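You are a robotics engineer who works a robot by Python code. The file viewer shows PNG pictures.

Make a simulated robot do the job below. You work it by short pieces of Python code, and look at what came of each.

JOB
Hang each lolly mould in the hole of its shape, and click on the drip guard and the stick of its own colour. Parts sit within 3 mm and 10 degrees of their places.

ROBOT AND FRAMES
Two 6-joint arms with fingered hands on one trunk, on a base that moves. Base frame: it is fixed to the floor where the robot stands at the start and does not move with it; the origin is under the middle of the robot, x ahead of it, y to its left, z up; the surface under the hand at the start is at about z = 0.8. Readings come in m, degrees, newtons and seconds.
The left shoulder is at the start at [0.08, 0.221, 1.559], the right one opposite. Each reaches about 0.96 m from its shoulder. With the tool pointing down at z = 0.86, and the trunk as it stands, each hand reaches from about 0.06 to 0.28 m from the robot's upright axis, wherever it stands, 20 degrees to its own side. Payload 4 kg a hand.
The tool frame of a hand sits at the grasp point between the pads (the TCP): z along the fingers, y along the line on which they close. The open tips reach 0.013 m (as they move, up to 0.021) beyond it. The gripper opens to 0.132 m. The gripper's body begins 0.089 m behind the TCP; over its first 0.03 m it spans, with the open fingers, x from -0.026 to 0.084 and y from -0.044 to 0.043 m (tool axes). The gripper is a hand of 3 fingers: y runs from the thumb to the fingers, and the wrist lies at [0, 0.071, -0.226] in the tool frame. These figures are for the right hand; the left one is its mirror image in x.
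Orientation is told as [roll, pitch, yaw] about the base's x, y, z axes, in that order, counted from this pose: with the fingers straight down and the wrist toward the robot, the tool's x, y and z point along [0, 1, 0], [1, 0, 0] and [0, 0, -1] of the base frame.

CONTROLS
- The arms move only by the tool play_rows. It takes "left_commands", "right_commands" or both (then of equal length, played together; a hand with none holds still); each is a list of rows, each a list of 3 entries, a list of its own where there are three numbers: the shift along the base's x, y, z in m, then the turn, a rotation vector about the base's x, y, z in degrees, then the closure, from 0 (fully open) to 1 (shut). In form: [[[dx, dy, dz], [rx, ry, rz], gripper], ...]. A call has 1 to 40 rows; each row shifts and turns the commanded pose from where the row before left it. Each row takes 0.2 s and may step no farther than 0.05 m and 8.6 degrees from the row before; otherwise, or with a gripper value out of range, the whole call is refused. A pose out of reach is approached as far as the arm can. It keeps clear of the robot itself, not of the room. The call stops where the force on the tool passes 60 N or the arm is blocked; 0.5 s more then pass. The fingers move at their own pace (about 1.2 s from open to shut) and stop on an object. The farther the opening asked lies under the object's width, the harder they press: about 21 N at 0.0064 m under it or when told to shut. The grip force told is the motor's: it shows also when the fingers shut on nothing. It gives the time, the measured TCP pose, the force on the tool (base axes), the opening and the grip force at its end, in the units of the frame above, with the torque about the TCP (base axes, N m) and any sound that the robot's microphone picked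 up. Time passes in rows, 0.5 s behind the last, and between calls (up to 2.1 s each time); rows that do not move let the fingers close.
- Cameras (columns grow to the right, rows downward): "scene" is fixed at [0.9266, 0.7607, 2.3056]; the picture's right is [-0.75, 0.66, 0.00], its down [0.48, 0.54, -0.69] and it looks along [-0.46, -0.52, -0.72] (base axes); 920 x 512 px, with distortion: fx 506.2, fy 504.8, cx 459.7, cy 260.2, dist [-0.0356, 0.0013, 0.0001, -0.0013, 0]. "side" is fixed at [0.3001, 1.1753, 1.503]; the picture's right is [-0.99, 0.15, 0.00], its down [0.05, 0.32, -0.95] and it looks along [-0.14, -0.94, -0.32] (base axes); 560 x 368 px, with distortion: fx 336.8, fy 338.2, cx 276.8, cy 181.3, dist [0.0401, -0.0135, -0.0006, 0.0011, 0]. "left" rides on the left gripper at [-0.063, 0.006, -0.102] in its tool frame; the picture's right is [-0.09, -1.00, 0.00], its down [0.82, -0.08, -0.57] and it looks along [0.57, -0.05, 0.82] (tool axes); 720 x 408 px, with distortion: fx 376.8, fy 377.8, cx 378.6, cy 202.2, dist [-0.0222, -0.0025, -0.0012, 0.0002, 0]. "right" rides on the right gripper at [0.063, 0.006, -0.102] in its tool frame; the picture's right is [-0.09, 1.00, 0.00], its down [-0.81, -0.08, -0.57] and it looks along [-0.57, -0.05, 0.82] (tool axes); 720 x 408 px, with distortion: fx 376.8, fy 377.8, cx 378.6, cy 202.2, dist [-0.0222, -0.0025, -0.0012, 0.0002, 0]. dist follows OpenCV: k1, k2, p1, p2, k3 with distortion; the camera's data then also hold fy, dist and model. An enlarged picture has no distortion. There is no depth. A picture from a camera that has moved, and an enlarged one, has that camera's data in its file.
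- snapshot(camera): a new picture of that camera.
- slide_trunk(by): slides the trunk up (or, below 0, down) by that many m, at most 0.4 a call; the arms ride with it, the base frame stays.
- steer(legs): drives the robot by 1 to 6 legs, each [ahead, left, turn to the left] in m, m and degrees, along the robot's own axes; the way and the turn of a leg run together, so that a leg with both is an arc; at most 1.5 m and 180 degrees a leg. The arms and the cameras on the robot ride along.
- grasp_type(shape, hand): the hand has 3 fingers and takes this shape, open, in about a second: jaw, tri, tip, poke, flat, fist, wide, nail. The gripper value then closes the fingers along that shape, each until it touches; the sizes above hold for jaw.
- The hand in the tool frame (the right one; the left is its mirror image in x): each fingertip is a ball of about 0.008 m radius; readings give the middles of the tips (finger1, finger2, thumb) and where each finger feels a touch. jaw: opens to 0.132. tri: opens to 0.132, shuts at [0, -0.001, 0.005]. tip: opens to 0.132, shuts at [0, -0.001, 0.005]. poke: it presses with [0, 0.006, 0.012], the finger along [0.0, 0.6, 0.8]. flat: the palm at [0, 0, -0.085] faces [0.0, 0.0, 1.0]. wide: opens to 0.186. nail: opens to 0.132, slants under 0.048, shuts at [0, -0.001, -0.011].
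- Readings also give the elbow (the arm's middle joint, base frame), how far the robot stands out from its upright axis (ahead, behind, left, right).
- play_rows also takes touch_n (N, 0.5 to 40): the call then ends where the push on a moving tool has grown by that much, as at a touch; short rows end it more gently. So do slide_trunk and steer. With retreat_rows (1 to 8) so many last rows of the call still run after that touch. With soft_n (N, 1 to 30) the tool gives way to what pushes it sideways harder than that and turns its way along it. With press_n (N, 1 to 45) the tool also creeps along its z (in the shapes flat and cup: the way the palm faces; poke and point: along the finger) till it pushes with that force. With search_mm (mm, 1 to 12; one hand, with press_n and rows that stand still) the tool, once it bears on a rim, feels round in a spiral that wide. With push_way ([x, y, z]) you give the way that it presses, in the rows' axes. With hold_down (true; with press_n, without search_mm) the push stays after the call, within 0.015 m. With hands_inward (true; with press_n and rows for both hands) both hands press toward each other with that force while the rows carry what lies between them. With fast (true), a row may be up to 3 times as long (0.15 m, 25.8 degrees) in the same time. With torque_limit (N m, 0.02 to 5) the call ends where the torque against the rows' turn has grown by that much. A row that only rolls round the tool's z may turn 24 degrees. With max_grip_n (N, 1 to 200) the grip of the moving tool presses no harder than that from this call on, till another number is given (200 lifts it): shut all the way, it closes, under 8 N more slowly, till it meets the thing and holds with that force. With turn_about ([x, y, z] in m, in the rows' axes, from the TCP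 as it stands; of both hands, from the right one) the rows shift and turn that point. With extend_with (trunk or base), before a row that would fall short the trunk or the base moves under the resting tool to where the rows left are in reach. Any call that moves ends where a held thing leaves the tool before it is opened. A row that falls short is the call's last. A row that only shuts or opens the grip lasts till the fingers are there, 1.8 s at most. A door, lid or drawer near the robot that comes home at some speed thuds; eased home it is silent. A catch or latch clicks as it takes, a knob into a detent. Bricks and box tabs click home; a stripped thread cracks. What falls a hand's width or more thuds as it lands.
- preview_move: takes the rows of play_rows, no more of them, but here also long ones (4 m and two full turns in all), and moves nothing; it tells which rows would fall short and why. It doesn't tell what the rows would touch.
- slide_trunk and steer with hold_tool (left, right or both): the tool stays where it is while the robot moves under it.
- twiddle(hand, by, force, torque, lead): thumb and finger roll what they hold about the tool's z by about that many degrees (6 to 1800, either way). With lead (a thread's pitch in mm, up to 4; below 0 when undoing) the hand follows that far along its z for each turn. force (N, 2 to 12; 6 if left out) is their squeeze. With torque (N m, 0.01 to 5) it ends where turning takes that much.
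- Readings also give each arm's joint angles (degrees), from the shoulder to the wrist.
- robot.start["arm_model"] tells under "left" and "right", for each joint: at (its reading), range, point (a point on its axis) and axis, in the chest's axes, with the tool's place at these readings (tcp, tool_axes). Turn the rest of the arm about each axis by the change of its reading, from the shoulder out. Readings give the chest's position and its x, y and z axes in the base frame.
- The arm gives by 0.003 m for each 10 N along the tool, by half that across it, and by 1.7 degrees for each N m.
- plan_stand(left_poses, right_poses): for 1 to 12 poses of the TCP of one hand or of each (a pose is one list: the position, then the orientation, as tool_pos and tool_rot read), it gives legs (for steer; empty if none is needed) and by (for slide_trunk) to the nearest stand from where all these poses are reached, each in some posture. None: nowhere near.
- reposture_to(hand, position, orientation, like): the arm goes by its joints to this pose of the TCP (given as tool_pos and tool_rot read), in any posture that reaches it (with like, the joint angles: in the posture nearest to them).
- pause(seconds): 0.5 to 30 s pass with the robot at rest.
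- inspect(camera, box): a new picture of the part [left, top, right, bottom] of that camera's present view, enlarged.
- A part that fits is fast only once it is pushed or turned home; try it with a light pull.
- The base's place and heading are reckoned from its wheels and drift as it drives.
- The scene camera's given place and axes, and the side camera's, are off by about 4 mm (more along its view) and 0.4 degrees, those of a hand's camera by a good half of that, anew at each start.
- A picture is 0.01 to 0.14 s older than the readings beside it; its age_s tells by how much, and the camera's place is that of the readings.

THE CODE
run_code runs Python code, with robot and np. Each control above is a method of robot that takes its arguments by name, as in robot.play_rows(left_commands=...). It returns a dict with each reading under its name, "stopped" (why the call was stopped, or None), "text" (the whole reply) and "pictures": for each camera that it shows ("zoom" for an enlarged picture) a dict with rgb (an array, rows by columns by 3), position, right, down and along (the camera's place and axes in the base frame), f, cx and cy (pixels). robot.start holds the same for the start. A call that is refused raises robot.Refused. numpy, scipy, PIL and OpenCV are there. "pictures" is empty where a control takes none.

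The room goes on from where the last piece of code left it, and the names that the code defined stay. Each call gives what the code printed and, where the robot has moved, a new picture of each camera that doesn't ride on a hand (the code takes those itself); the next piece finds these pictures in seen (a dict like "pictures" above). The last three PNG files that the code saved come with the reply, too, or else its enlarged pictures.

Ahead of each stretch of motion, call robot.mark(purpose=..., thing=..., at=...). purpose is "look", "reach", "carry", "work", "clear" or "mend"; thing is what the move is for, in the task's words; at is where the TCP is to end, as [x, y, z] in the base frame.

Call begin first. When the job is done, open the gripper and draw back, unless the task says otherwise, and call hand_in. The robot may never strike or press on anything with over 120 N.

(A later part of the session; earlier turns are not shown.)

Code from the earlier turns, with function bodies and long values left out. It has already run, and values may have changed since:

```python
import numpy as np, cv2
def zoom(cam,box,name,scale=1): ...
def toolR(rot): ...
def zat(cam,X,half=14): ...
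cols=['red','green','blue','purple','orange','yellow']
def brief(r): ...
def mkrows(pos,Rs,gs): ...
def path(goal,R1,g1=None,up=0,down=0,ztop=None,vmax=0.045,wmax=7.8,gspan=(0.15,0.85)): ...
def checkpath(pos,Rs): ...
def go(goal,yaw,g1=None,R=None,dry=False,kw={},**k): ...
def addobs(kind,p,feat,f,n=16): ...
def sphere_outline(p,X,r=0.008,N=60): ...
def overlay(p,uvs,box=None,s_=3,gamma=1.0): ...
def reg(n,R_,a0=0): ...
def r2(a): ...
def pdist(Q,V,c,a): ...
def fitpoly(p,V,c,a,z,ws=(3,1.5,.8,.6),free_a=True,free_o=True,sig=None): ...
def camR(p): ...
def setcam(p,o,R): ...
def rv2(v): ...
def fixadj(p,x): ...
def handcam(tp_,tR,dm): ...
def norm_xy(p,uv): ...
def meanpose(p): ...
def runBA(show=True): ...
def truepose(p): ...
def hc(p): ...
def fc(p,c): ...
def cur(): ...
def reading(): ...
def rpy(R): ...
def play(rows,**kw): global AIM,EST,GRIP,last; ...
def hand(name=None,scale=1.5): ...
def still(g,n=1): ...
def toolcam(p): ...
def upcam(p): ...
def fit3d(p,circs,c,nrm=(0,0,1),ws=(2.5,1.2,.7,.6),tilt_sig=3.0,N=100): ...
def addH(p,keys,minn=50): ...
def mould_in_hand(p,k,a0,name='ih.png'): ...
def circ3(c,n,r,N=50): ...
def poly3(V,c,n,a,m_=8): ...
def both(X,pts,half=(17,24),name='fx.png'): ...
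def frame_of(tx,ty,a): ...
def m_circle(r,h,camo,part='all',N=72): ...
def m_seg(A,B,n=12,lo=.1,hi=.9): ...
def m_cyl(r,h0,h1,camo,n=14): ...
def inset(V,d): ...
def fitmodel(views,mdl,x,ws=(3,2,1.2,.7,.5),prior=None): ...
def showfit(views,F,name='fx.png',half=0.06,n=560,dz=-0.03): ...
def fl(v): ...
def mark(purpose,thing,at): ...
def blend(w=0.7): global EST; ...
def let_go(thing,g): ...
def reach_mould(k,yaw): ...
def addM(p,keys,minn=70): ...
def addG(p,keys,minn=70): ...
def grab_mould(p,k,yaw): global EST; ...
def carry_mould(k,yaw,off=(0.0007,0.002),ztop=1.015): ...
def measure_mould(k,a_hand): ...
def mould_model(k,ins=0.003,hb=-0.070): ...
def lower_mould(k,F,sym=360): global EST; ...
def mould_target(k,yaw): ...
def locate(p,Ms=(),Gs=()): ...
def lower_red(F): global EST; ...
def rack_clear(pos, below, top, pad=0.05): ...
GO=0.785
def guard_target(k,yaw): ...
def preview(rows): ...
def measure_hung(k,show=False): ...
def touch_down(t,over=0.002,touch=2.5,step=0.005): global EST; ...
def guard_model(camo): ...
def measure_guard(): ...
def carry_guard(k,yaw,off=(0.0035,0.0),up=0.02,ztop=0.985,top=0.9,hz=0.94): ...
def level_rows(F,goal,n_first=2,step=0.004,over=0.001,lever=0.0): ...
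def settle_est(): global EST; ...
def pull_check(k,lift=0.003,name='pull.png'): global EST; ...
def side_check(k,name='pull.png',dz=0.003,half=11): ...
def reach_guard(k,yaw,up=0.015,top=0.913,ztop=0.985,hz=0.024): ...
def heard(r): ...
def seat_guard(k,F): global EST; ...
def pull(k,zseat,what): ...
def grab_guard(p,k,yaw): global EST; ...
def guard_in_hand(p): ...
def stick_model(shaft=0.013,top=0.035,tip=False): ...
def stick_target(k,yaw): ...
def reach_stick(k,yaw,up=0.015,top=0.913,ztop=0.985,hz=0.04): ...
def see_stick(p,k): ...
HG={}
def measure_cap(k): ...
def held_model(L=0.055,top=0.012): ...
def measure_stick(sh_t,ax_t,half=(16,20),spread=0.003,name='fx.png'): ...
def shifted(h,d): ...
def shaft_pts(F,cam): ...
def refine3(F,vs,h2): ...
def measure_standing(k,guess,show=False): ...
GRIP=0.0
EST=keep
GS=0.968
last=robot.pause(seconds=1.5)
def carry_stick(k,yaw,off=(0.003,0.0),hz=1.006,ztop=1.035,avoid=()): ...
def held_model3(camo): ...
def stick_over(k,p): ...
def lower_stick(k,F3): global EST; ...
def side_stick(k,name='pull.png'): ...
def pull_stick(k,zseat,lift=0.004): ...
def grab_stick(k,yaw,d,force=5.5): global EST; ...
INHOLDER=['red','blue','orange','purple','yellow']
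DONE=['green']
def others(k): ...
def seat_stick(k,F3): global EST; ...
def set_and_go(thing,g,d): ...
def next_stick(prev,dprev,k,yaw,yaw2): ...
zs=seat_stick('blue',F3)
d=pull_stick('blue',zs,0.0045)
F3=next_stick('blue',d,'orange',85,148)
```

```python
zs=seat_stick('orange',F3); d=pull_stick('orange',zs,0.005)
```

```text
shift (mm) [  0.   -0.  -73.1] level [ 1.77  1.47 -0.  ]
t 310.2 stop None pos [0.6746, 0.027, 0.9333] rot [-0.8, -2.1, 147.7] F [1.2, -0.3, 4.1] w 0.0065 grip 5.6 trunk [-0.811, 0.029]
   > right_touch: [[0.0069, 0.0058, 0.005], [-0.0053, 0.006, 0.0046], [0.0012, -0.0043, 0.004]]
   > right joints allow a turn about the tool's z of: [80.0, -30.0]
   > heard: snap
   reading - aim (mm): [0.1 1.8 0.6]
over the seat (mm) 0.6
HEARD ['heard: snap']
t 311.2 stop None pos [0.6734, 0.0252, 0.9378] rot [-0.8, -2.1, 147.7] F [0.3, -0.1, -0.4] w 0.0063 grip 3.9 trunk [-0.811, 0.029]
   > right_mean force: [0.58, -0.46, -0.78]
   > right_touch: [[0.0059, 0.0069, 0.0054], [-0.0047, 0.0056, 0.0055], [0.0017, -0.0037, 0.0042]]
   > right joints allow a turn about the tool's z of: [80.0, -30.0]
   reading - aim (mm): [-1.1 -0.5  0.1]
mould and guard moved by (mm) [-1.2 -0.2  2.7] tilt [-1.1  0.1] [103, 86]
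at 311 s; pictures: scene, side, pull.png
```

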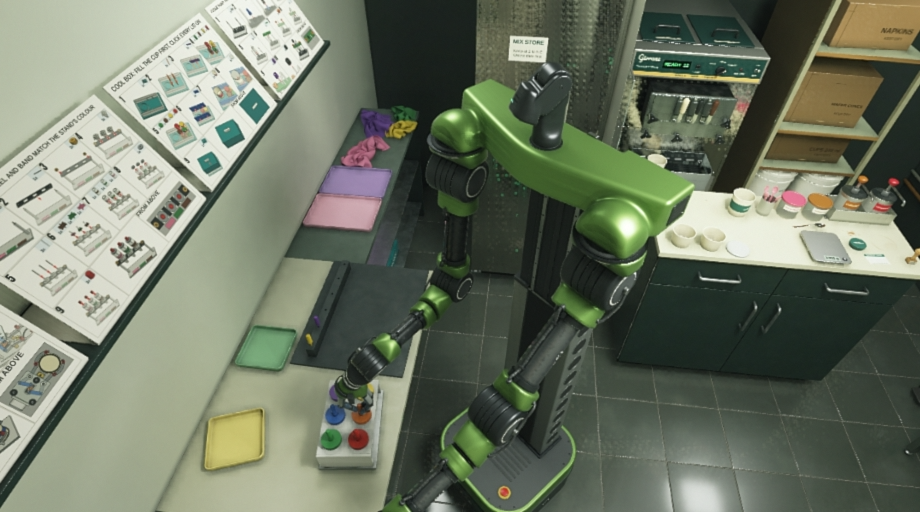

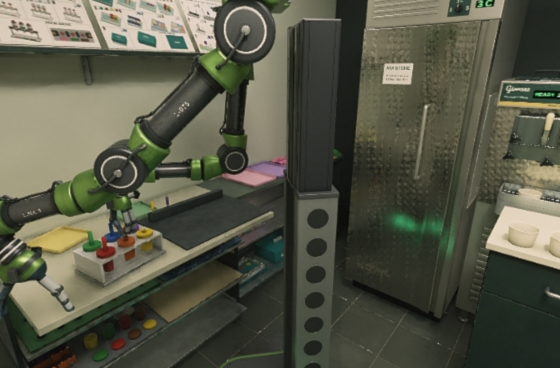

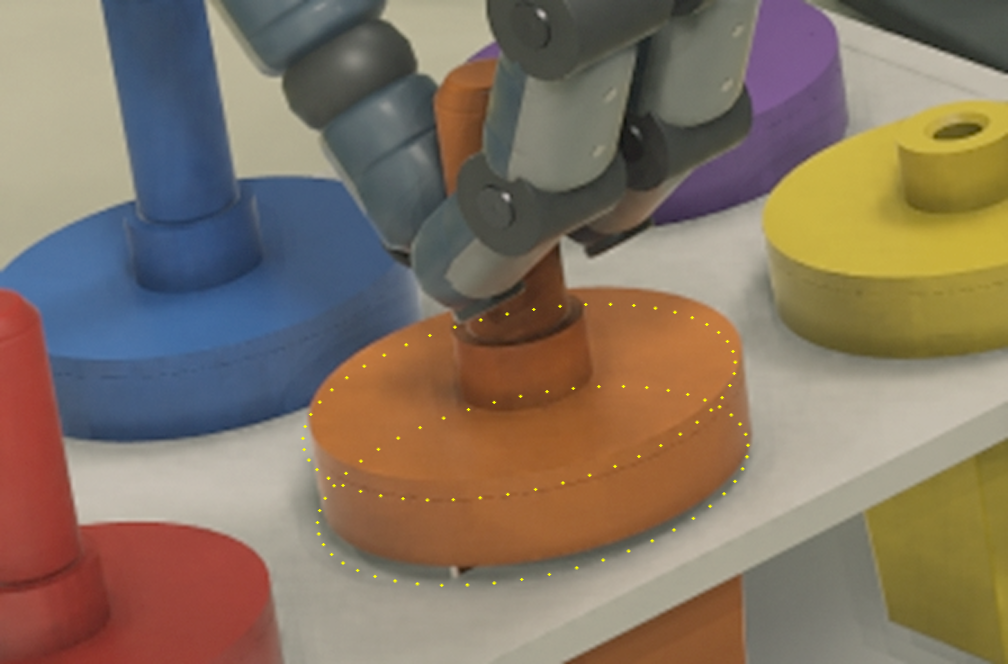

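```python
F3=next_stick('orange',d,'purple',95,140)
```

```text
t 312.8 stop None pos [0.6746, 0.0265, 0.934] rot [-0.7, -2.2, 147.9] F [1.2, 0.8, -0.6] w 0.0295 grip 0.1 trunk [-0.811, 0.029]
   > right_mean force: [-0.02, -0.3, 0.14]
   > right joints allow a turn about the tool's z of: [80.0, -30.0]
   reading - aim (mm): [-0.4  0.8 -0.6]
15 (np.float64(34.6), np.float64(78.2), array([  41.,   11.,    0.,   78.,  -30.,  -62., -129.])) clear 0.0141 every row is in reach
t 316.7 stop None pos [0.5933, -0.384, 0.9321] rot [0.2, 0.1, 95.2] F [0.0, -0.9, -0.6] w 0.03 grip 0.0 trunk [-0.811, 0.029]
   > right joints allow a turn about the tool's z of: [130.0, -30.0]
   reading - aim (mm): [ 1.4 -0.8  1.3]
stick seen off (mm) [-0.9  0.6  0. ] [55]
orange disc [0.6709 0.0267 0.9019] off hole (mm) [-0.4  0.7 -0. ] tilt [-0.  0.] [112, 118]
purple disc [ 0.6814 -0.0836  0.9022] off hole (mm) [0.7 0.1 0.3] tilt [-0.1 -0.2] [86, 131]
t 320.1 stop None pos [0.5908, -0.3845, 0.8908] rot [0.2, 0.1, 95.2] F [-0.1, -0.5, -1.1] w 0.0059 grip 5.3 trunk [-0.811, 0.029]
   > right_mean force: [0.1, 0.05, 0.04]
   > right_touch: [[0.0057, 0.007, 0.0054], [-0.0069, 0.0074, 0.0046], [-0.0013, -0.0028, 0.0039]]
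   > right joints allow a turn about the tool's z of: [130.0, -30.0]
   reading - aim (mm): [-1.1 -1.3  0. ]
[[0.0121, 0.0101, 0.0044], [-0.0122, 0.0111, 0.0045], [-0.0002, -0.0102, 0.0032]]
Traceback (most recent call last):
  File "code84", line 2, in <module>
    F3=next_stick('orange',d,'purple',95,140)
  File "code80", line 9, in next_stick
    grab_stick(k,yaw,d)
    ~~~~~~~~~~^^^^^^^^^
  File "code78", line 7, in grab_stick
    assert all(t is not None for t in last['right_touch']) and last['right_finger_force']>3 and 0.006<last['right_width']<0.011
           ^^^^^^^^^^^^^^^^^^^^^^^^^^^^^^^^^^^^^^^^^^^^^^^^^^^^^^^^^^^^^^^^^^^^^^^^^^^^^^^^^^^^^^^^^^^^^^^^^^^^^^^^^^^^^^^^^^^^
AssertionError
at 320 s; pictures: scene, side, hp.png, fit.png
```

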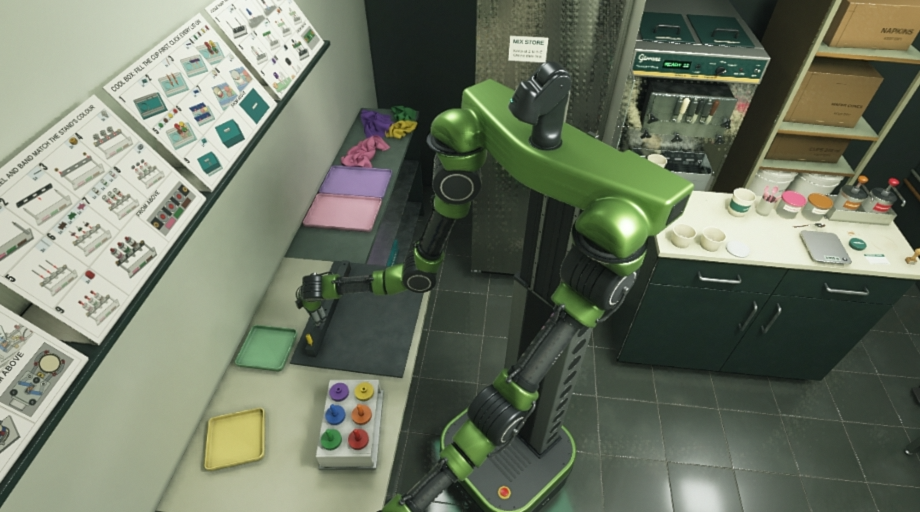

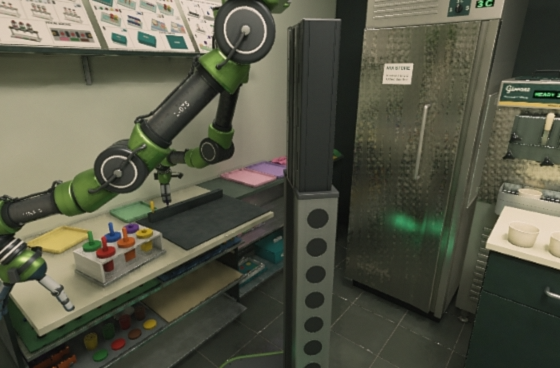

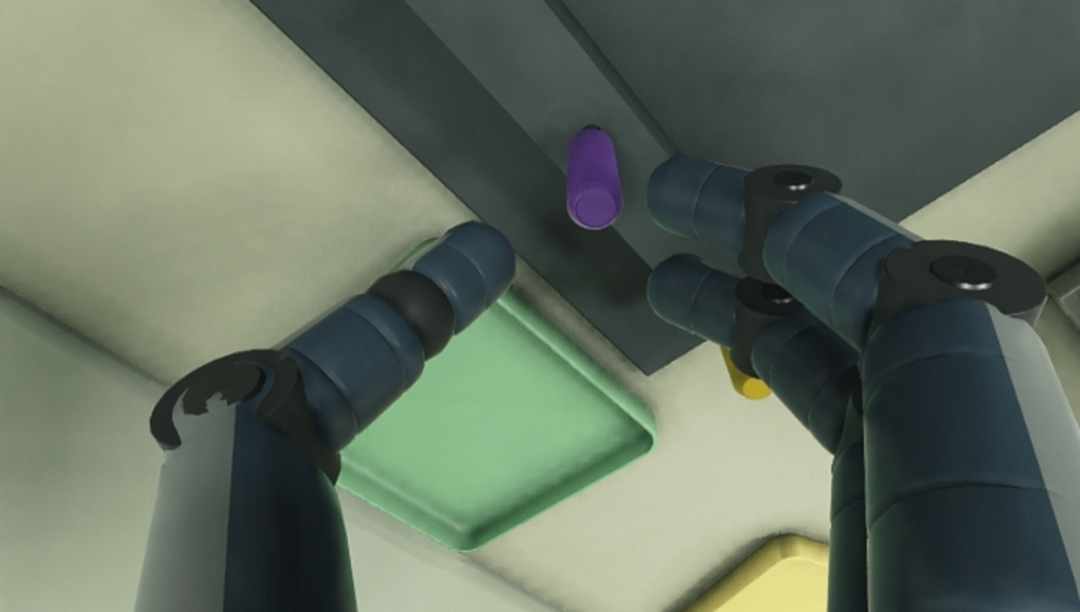

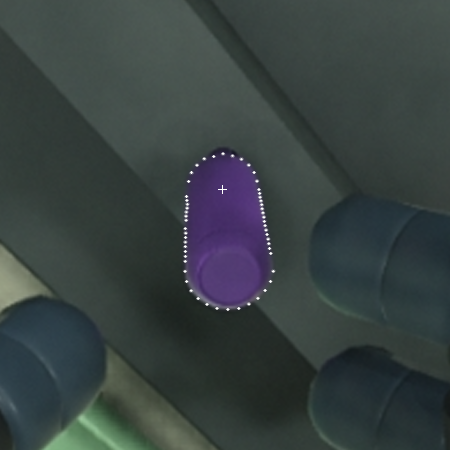

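```python
def grab_stick(k,yaw,d,force=5.5):
    global EST
    EST=(cur()[0]-0.7*np.r_[d[:2],0],cur()[1])
    pos,Rs,gs=path(stick_target(k,yaw),toolR([0,0,yaw]),down=0.028)
    play(mkrows(pos,Rs,gs)+still(GRIP,1)+still(GS,5),max_grip_n=force); blend(); print(last['right_fingertips'])
    assert all(t is not None for t in last['right_touch']) and last['right_finger_force']>3 and 0.005<last['right_width']<0.011
carry_stick('purple',140,avoid=others('purple'))
p=hand('hp'); F3=stick_over('purple',p)
```

```text
15 (np.float64(28.7), np.float64(71.2), array([   3.,    1.,    0.,  104.,  -24.,  -72., -143.])) clear 0.0192 nearest standing stick 0.04 every row is in reach
t 323.6 stop None pos [0.686, -0.0865, 1.0056] rot [-0.1, 0.3, 139.7] F [-0.1, 0.1, 0.0] w 0.0058 grip 5.7 trunk [-0.811, 0.029]
   > right_touch: [[0.0065, 0.006, 0.004], [-0.0074, 0.0075, 0.0049], [-0.0012, -0.0029, 0.004]]
   > right joints allow a turn about the tool's z of: [70.0, -20.0]
   reading - aim (mm): [ 2.3 -1.  -0.4]
[[0.0121, 0.0101, 0.0044], [-0.0122, 0.0111, 0.0045], [-0.0002, -0.0102, 0.0032]]
hand camera shift (mm) [ 0.8 -0.3  0. ] 105
shoulder [ 0.6833 -0.0836  0.9824] tip - hole (mm) [ 3.4 -0.9 10.7] tilt [-1.39  0.82] [64, 54, 40]
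shoulder [ 0.6833 -0.0836  0.9824] tip - hole (mm) [ 3.4 -0.9 10.7] tilt [-1.39  0.81] [64, 54, 40]
shoulder [ 0.6833 -0.0836  0.9824] tip - hole (mm) [ 3.4 -0.9 10.7] tilt [-1.39  0.82] [64, 54, 40]
at 324 s; pictures: scene, side, hp.png, fx.png
```

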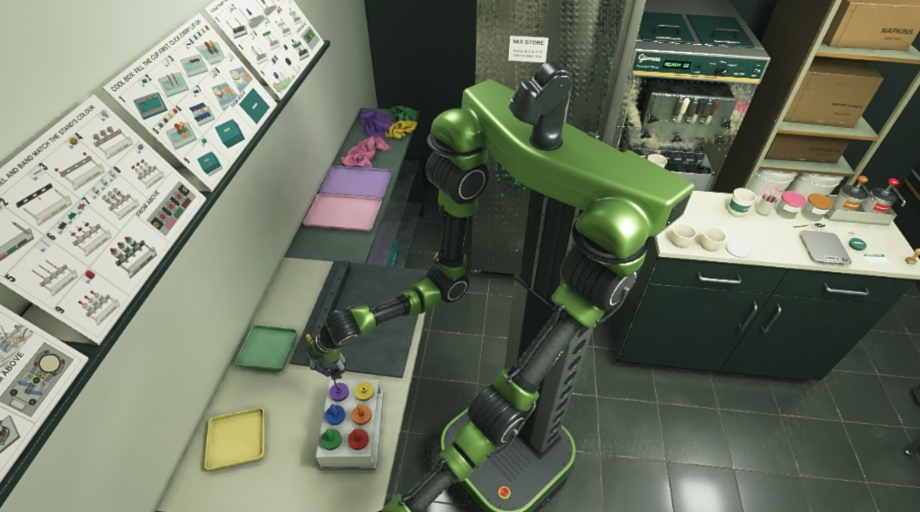

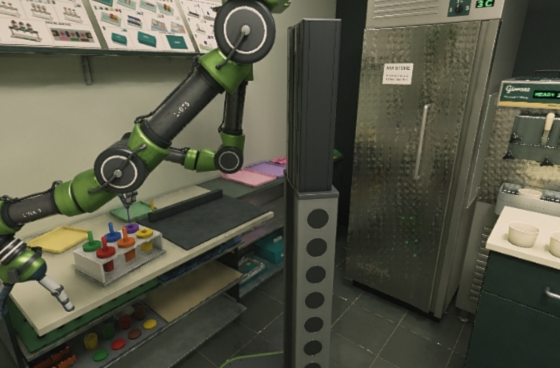

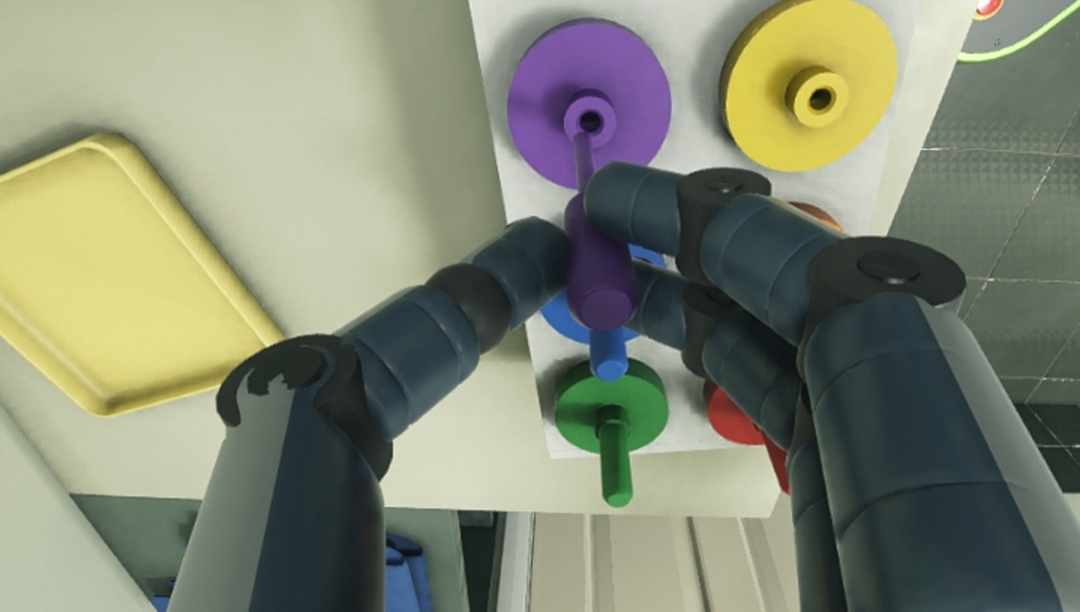

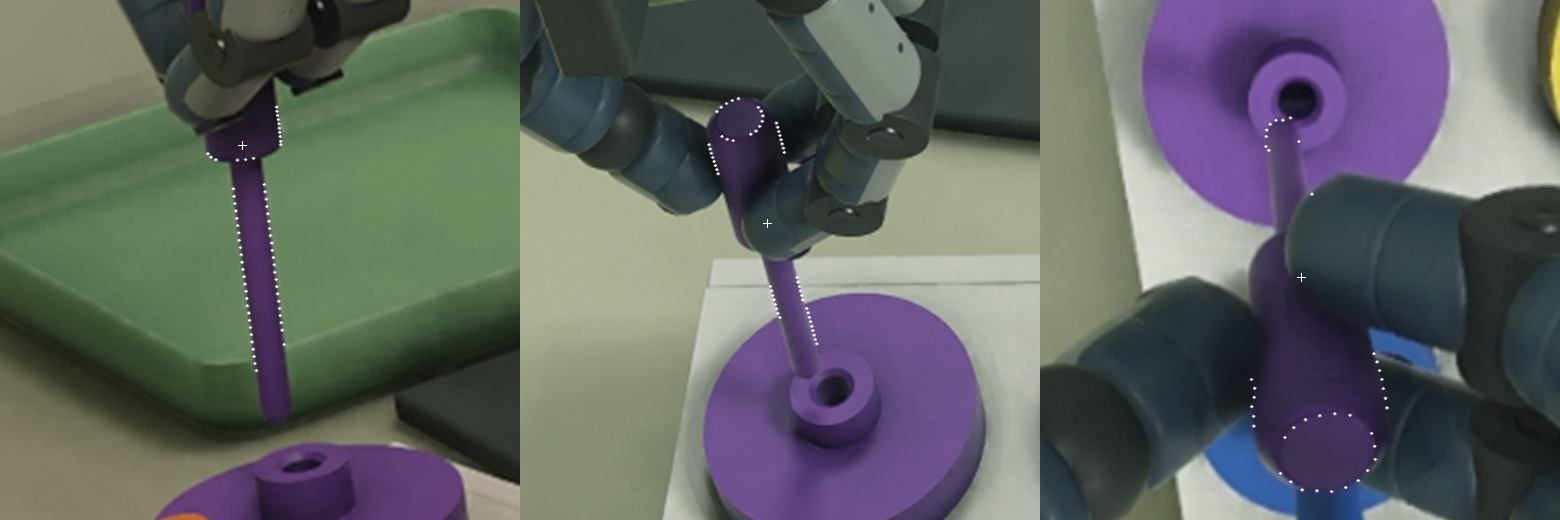

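```python
zs=seat_stick('purple',F3); d=pull_stick('purple',zs,0.005)
```

```text
shift (mm) [ -1.4  -0.3 -70.2] level [ 0.82  1.39 -0.  ]
t 327.2 stop None pos [0.6827, -0.0855, 0.9356] rot [0.3, -1.4, 140.0] F [0.0, -1.7, 3.2] w 0.0055 grip 5.0 trunk [-0.811, 0.029]
   > right_touch: [[0.0062, 0.0061, 0.0051], [-0.0069, 0.0068, 0.0052], [-0.0006, -0.0035, 0.0041]]
   > right joints allow a turn about the tool's z of: [90.0, -20.0]
   > heard: snap
   reading - aim (mm): [-0.3  0.6 -0.1]
over the seat (mm) -0.1
HEARD ['heard: snap']
t 328.5 stop None pos [0.6826, -0.0844, 0.9392] rot [0.4, -1.6, 139.9] F [-0.1, 0.8, 0.9] w 0.0055 grip 5.8 trunk [-0.811, 0.029]
   > right_mean force: [0.15, -0.1, -0.43]
   > right_touch: [[0.0064, 0.006, 0.0045], [-0.0065, 0.0076, 0.0057], [-0.0015, -0.004, 0.0045]]
   > right joints allow a turn about the tool's z of: [90.0, -20.0]
   reading - aim (mm): [-0.3  1.5 -1.5]
mould and guard moved by (mm) [-1.1  0.9  2.6] tilt [0.2 1.4] [81, 76]
at 329 s; pictures: scene, side, pull.png
```

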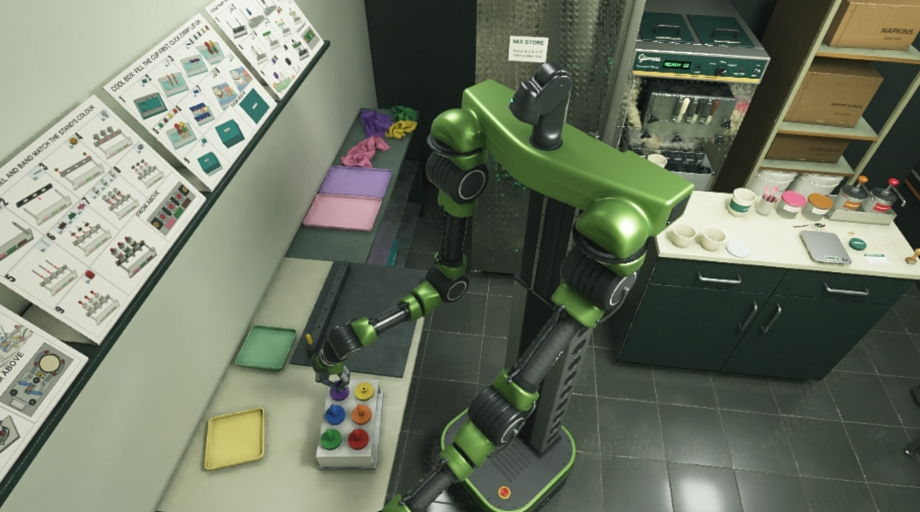

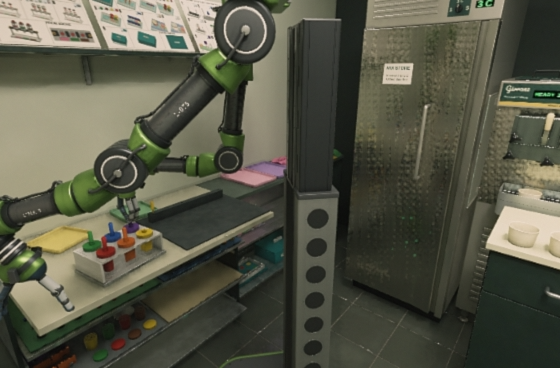

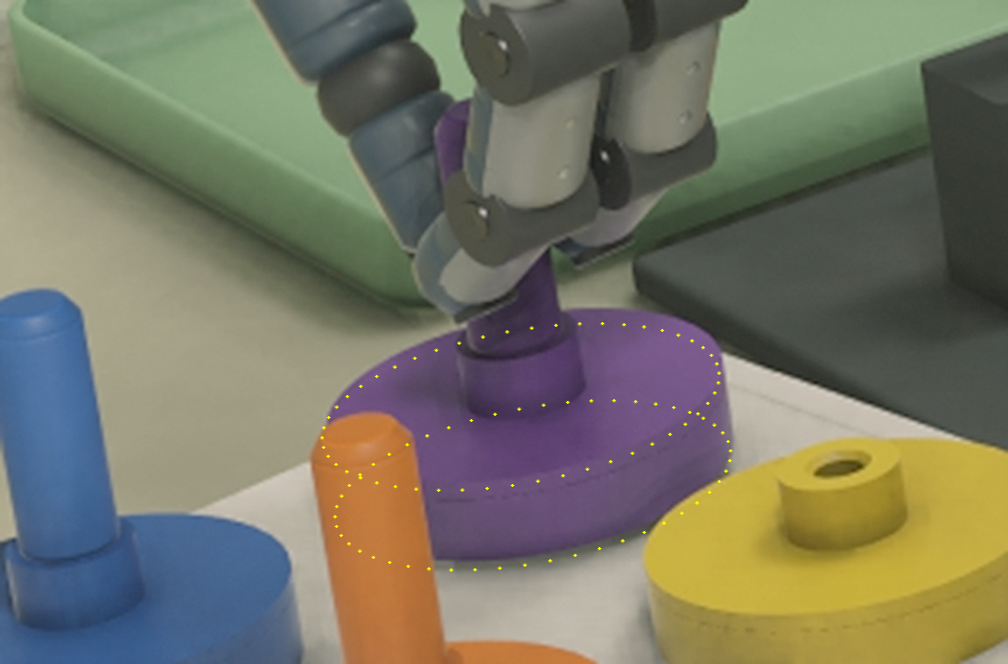

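```python
F3=next_stick('purple',d,'yellow',105,143)
```

```text
t 330.0 stop None pos [0.6837, -0.0846, 0.9362] rot [0.4, -1.6, 139.9] F [0.4, 0.4, -0.4] w 0.028 grip 0.0 trunk [-0.811, 0.029]
   > right_mean force: [0.09, -0.18, -0.07]
   > right joints allow a turn about the tool's z of: [90.0, -20.0]
   reading - aim (mm): [ 0.1  1.5 -1.1]
11 (np.float64(29.8), np.float64(76.5), array([  33.,   12.,    0.,   77.,  -30.,  -61., -130.])) clear 0.0164 every row is in reach
t 332.5 stop None pos [0.6515, -0.3328, 0.9308] rot [-0.4, -0.3, 105.1] F [0.0, -0.1, 0.0] w 0.0287 grip 0.0 trunk [-0.811, 0.029]
   > right joints allow a turn about the tool's z of: [310.0, -30.0]
   reading - aim (mm): [ 0.2 -0.6  0. ]
stick seen off (mm) [-0.8 -0.5  3.2] [55]
purple disc [ 0.6808 -0.0829  0.9022] off hole (mm) [0.1 0.8 0.3] tilt [-0.1 -0.2] [83, 116]
yellow disc [ 0.6213 -0.0337  0.9022] off hole (mm) [ 0.3 -0.1  0.2] tilt [-0.   0.1] [118, 135]
t 335.6 stop None pos [0.6496, -0.3329, 0.8917] rot [0.1, 0.0, 105.1] F [-1.3, 0.2, -0.3] w 0.0083 grip 3.8 trunk [-0.811, 0.029]
   > right_mean force: [-0.14, -0.01, -0.1]
   > right_touch: [-, [-0.0067, 0.0098, 0.0051], [-0.0008, -0.0025, 0.0042]]
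   > right joints allow a turn about the tool's z of: [110.0, -30.0]
   reading - aim (mm): [-1.7 -0.7  0.9]
[[0.0127, 0.01, 0.0043], [-0.0122, 0.0131, 0.0052], [-0.0002, -0.0111, 0.0035]]
Traceback (most recent call last):
  File "code87", line 2, in <module>
    F3=next_stick('purple',d,'yellow',105,143)
  File "code80", line 9, in next_stick
    grab_stick(k,yaw,d)
    ~~~~~~~~~~^^^^^^^^^
  File "code85", line 7, in grab_stick
    assert all(t is not None for t in last['right_touch']) and last['right_finger_force']>3 and 0.005<last['right_width']<0.011
           ^^^^^^^^^^^^^^^^^^^^^^^^^^^^^^^^^^^^^^^^^^^^^^^^^^^^^^^^^^^^^^^^^^^^^^^^^^^^^^^^^^^^^^^^^^^^^^^^^^^^^^^^^^^^^^^^^^^^
AssertionError
at 336 s; pictures: scene, side, hp.png, fit.png
```

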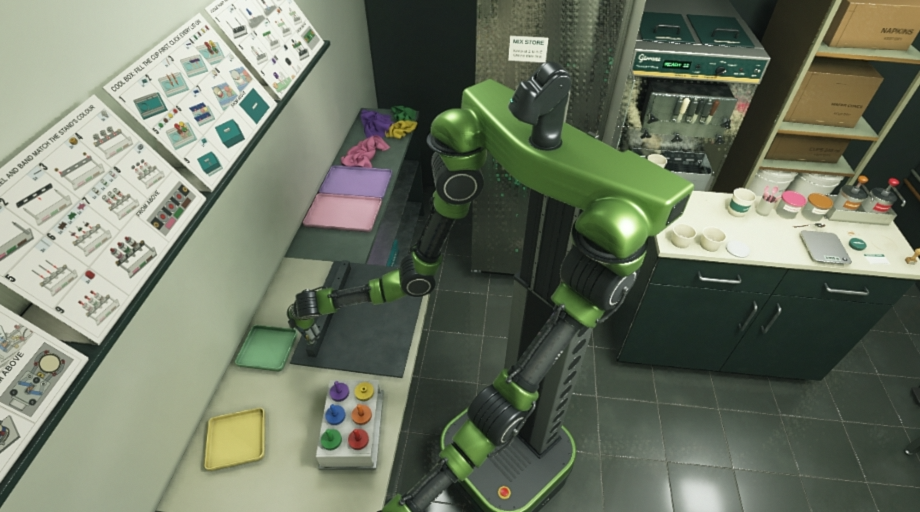

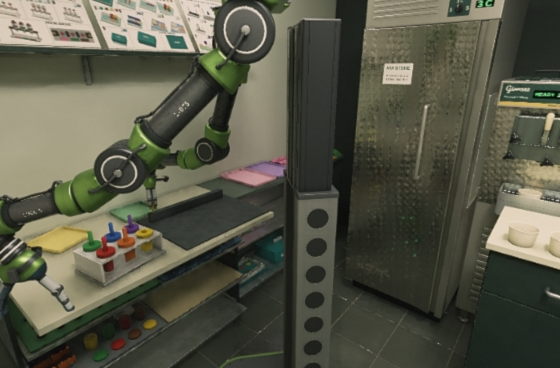

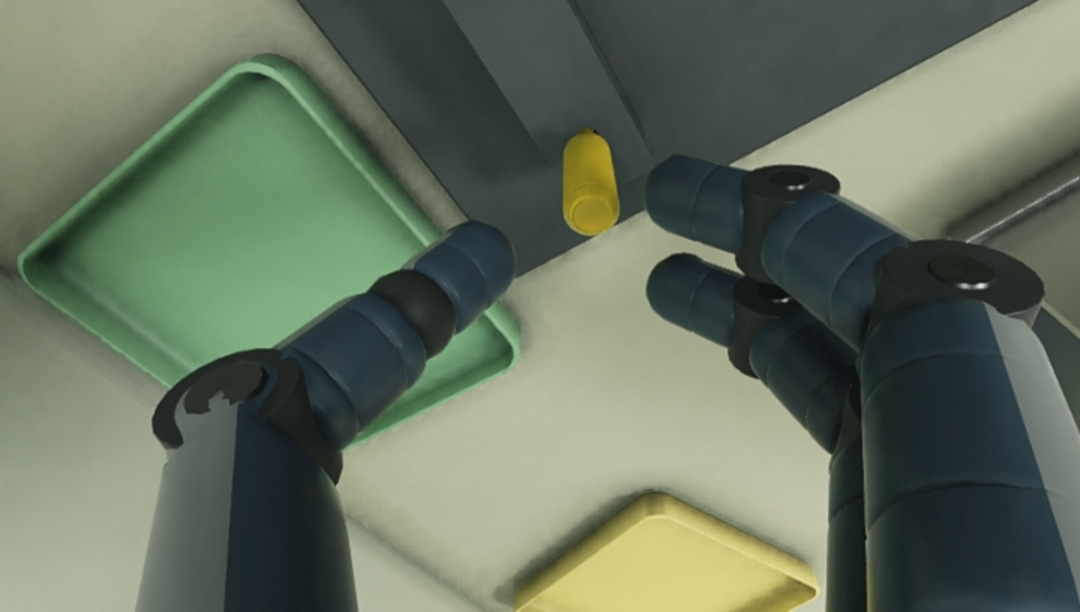

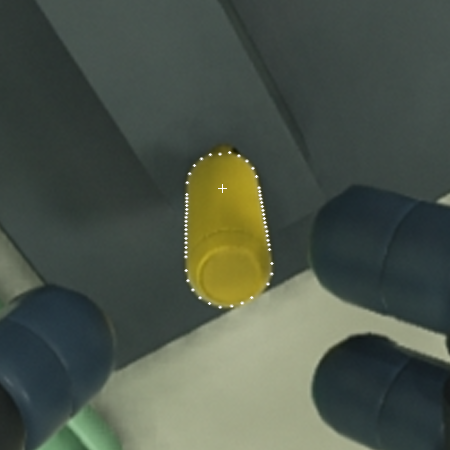

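```python
keep=cur(); last=robot.pause(seconds=1.0); brief(last); print(last['right_fingertips']); EST=keep
p=hand('hp')
```

```text
t 336.6 stop None pos [0.6496, -0.3329, 0.8917] rot [0.1, 0.0, 105.1] F [0.5, 0.0, 0.6] w 0.0078 grip 4.1 trunk [-0.811, 0.029]
   > right_mean force: [-0.01, 0.39, -0.06]
   > right_touch: [[0.0047, 0.0061, 0.0037], [-0.0062, 0.0074, 0.0053], [-0.001, -0.0049, 0.0034]]
[[0.0127, 0.01, 0.0043], [-0.0111, 0.0113, 0.0055], [-0.0002, -0.0116, 0.003]]
at 337 s; pictures: scene, side, hp.png
```

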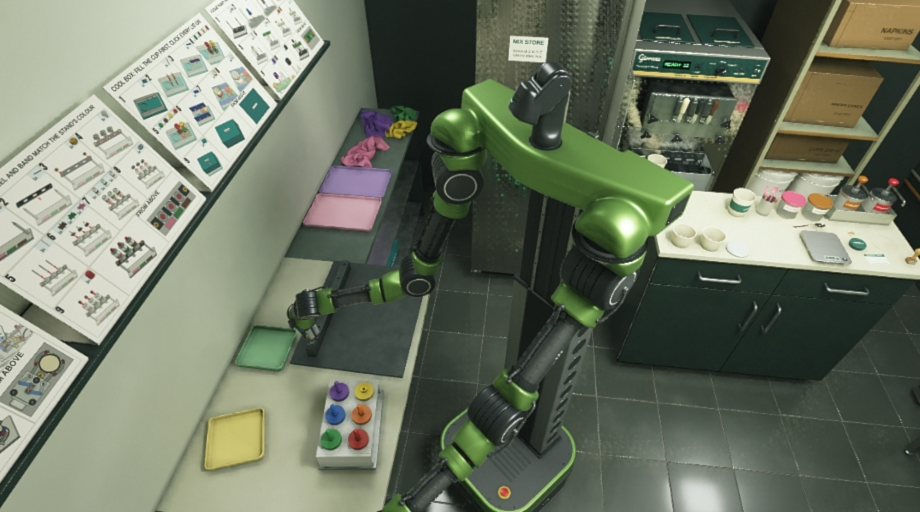

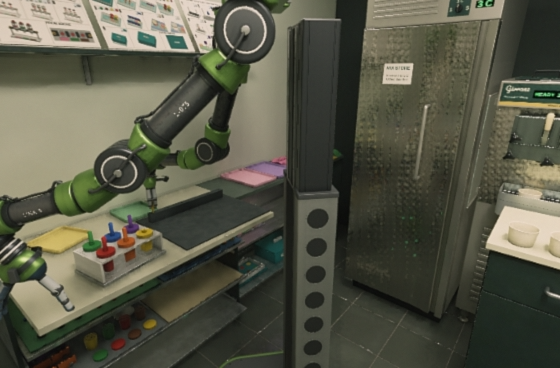

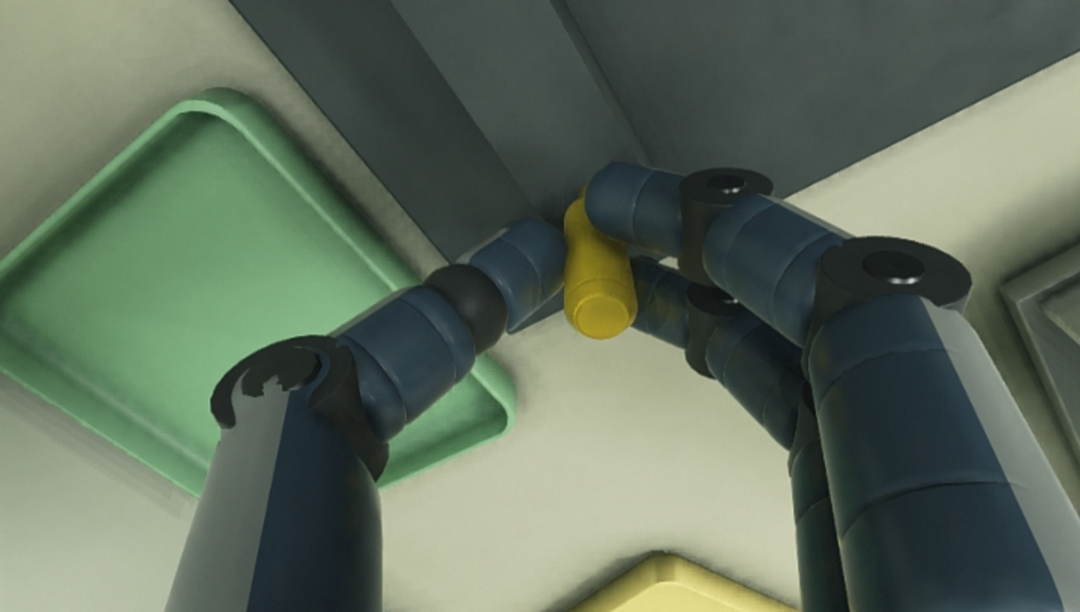

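```python
carry_stick('yellow',143,avoid=others('yellow'))
p=hand('hp'); F3=stick_over('yellow',p)
```

```text
15 (np.float64(29.8), np.float64(69.3), array([  -4.,   -9.,    0.,  114.,  -26.,  -74., -139.])) clear 0.0206 nearest standing stick 0.053 every row is in reach
t 340.0 stop None pos [0.6229, -0.0354, 1.0068] rot [0.0, -0.1, 142.9] F [0.1, -0.3, 0.0] w 0.007 grip 4.1 trunk [-0.811, 0.029]
   > right_touch: [[0.0054, 0.0046, 0.0043], [-0.0062, 0.008, 0.0053], [-0.0008, -0.0038, 0.0035]]
   > right joints allow a turn about the tool's z of: [60.0, -20.0]
   reading - aim (mm): [-0.8  0.1  0.8]
[[0.0119, 0.0082, 0.0038], [-0.0111, 0.0113, 0.0055], [0.0003, -0.0111, 0.0039]]
hand camera shift (mm) [-1.5  0.8  0. ] 106
shoulder [ 0.6205 -0.0321  0.9844] tip - hole (mm) [-1.   1.3 12.7] tilt [0.19 0.27] [78, 46, 47]
shoulder [ 0.6205 -0.0321  0.9844] tip - hole (mm) [-1.   1.3 12.7] tilt [0.23 0.3 ] [74, 48, 47]
shoulder [ 0.6205 -0.0321  0.9844] tip - hole (mm) [-1.   1.3 12.7] tilt [0.23 0.29] [74, 48, 47]
at 340 s; pictures: scene, side, hp.png, fx.png
```

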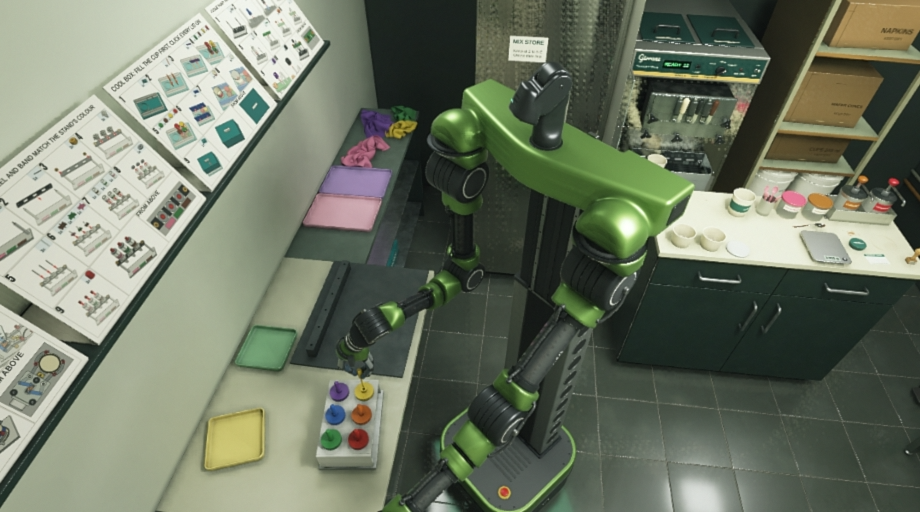

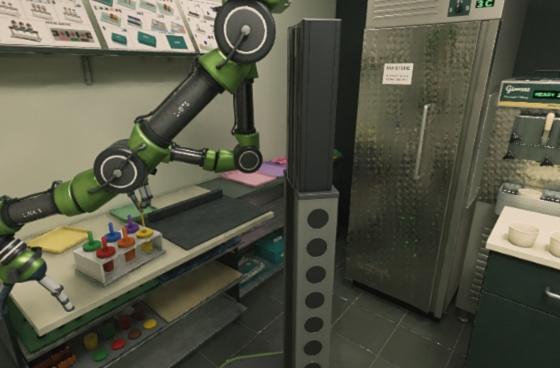

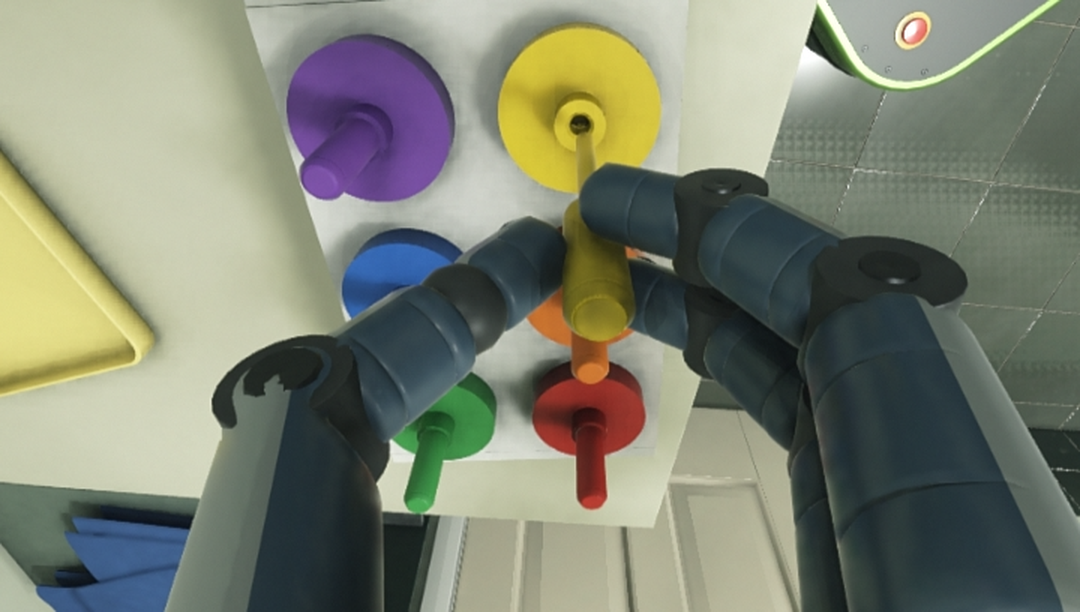

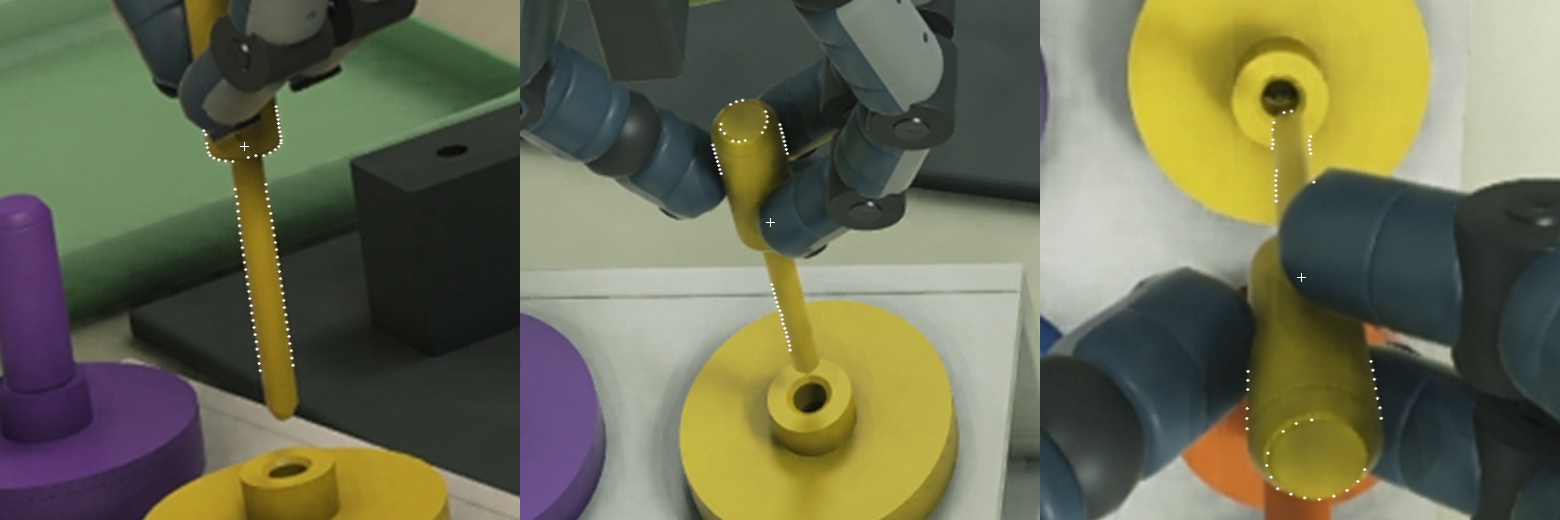

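```python
zs=seat_stick('yellow',F3); d=pull_stick('yellow',zs,0.005)
```

```text
shift (mm) [  0.7  -1.7 -72.2] level [ 0.27 -0.19  0.  ]
t 343.4 stop None pos [0.624, -0.0377, 0.9347] rot [-0.1, 0.1, 142.9] F [-0.3, 0.2, 1.8] w 0.0072 grip 4.2 trunk [-0.811, 0.029]
   > right_touch: [[0.0049, 0.0061, 0.0043], [-0.0062, 0.0072, 0.0048], [-0.0014, -0.0042, 0.0046]]
   > right joints allow a turn about the tool's z of: [80.0, -20.0]
   > heard: snap
   reading - aim (mm): [-0.2 -0.6  0.7]
over the seat (mm) 0.7
HEARD ['heard: snap']
t 344.3 stop None pos [0.6238, -0.036, 0.939] rot [-0.1, 0.1, 143.0] F [0.0, -0.2, -0.1] w 0.0073 grip 3.6 trunk [-0.811, 0.029]
   > right_mean force: [-0.3, 0.23, -0.56]
   > right_touch: [[0.0057, 0.0066, 0.0033], [-0.0057, 0.0076, 0.0043], [-0.0015, -0.0038, 0.0033]]
   > right joints allow a turn about the tool's z of: [80.0, -20.0]
   reading - aim (mm): [-0.3  1.3 -0. ]
mould and guard moved by (mm) [-0.1 -1.   3.9] tilt [ 0.2 -0.3] [100, 92]
at 344 s; pictures: scene, side, pull.png
```

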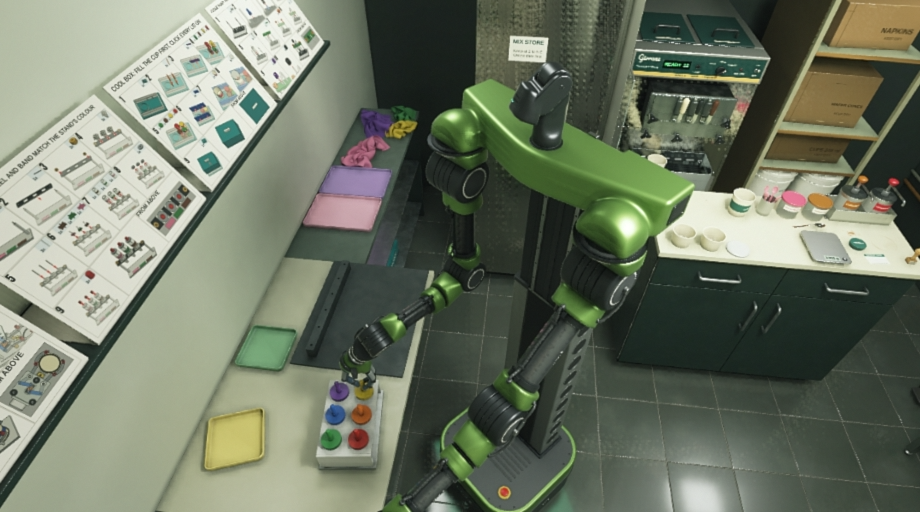

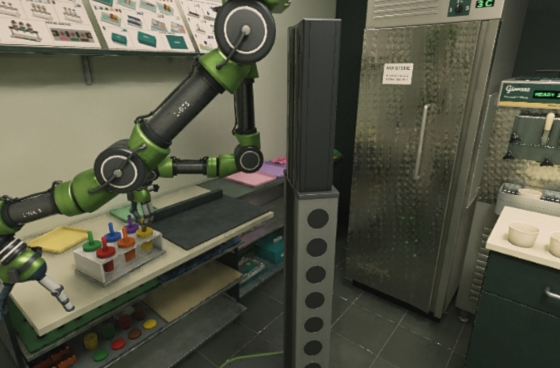

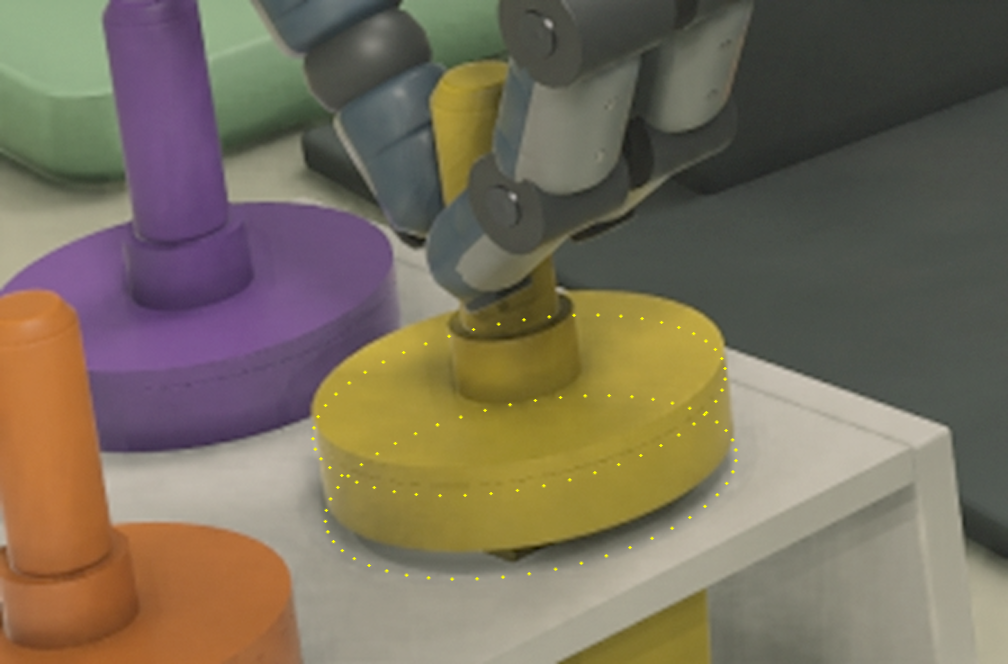

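```python
set_and_go("yellow stick",GO,d)
goal=np.array([0.50,-0.25,1.02]); mark("clear","hand away from the finished lolly moulds",goal)
pos,Rs,gs=path(goal,toolR([0,0,105]),0.0,up=0.05,ztop=1.02,gspan=(0.2,0.9)); rows=mkrows(pos,Rs,gs)+still(0.0,2); pv=preview(rows); print(checkpath(pos,Rs),pv); assert pv.startswith('every')
play(rows)
for k in cols:
    vs,F_=measure_cap(k); x=np.r_[HG[k]+[0,0,.010],0,0,0]
    def mdl(camo):
        parts=[m_cyl(.007,0.001,.035,camo,22),m_circle(.0048,.040,camo,'all',24)]
        return np.vstack([q[0] for q in parts]),np.vstack([q[1] for q in parts])
    vs=[fc(zat('side',x[:3]+[0,0,.02],12),'d'),fc(zat('scene',x[:3]+[0,0,.02],16),'s')]
    S_=fitmodel(vs,mdl,x,ws=(1.5,1,.6),prior=(x,np.array([.003,.003,.003,.05,.05,.01]))); print('   stick off its seat (mm)',np.round((S_['c']-x[:3])*1000,1),'tilt',np.round(S_['tilt'],1),S_['n'])
zoom('side',[68,212,172,290],'fin_side',2); zoom('scene',[305,368,395,475],'fin_scene',1.4); zoom('scene',[270,245,450,390],'fin_mat',1.0)
```

```text
t 345.9 stop None pos [0.6238, -0.0369, 0.9348] rot [-0.1, 0.1, 143.0] F [-0.1, 0.4, 0.2] w 0.0284 grip 0.2 trunk [-0.811, 0.029]
   > right_mean force: [-0.13, -0.09, -0.13]
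   > right joints allow a turn about the tool's z of: [80.0, -20.0]
   reading - aim (mm): [-0.3 -0.7  0.1]
(np.float64(26.1), np.float64(103.1), array([  35.,  -14.,    0.,  120.,  -25.,  -75., -141.])) every row is in reach
t 348.5 stop None pos [0.5001, -0.2494, 1.0208] rot [-0.2, -0.3, 105.0] F [0.3, 0.4, 0.6] w 0.1302 grip 0.1 trunk [-0.811, 0.029]
   > right_mean force: [-0.46, -0.45, 0.04]
   > right joints allow a turn about the tool's z of: [60.0, -20.0]
   reading - aim (mm): [0.1 0.6 0.8]
red disc [0.7209 0.0853 0.9022] off hole (mm) [-0.5 -0.4  0.2] tilt [-0.1 -0.1] [113, 116]
   stick off its seat (mm) [0.1 0.  0.2] tilt [-0.1 -1. ] [62, 55]
green disc [0.7813 0.0344 0.9019] off hole (mm) [ 0.1 -1.1  0. ] tilt [0.1 0. ] [103, 112]
   stick off its seat (mm) [-0.1  0.9  0.7] tilt [-0.2 -1.7] [57, 52]
blue disc [ 0.7312 -0.0241  0.902 ] off hole (mm) [ 0.3 -0.   0.1] tilt [-0.  -0.1] [83, 110]
   stick off its seat (mm) [0.1 0.4 0.5] tilt [-0.1 -1.4] [63, 42]
purple disc [ 0.6808 -0.0829  0.9022] off hole (mm) [0.1 0.8 0.3] tilt [-0.1 -0.2] [84, 114]
   stick off its seat (mm) [ 0.4 -0.6  0.2] tilt [-0.4 -0.2] [60, 51]
orange disc [0.6709 0.0267 0.9019] off hole (mm) [-0.4  0.7 -0. ] tilt [-0.  0.] [111, 118]
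   stick off its seat (mm) [ 0.1 -0.1  0.6] tilt [-0.2 -0.7] [60, 56]
yellow disc [ 0.6214 -0.0342  0.9021] off hole (mm) [ 0.4 -0.6  0.2] tilt [-0.   0.1] [110, 120]
   stick off its seat (mm) [-0.  -0.1  0.5] tilt [-0.1 -0.6] [62, 63]
at 349 s; pictures: scene, side, fin_side.png, fin_scene.png, fin_mat.png
```

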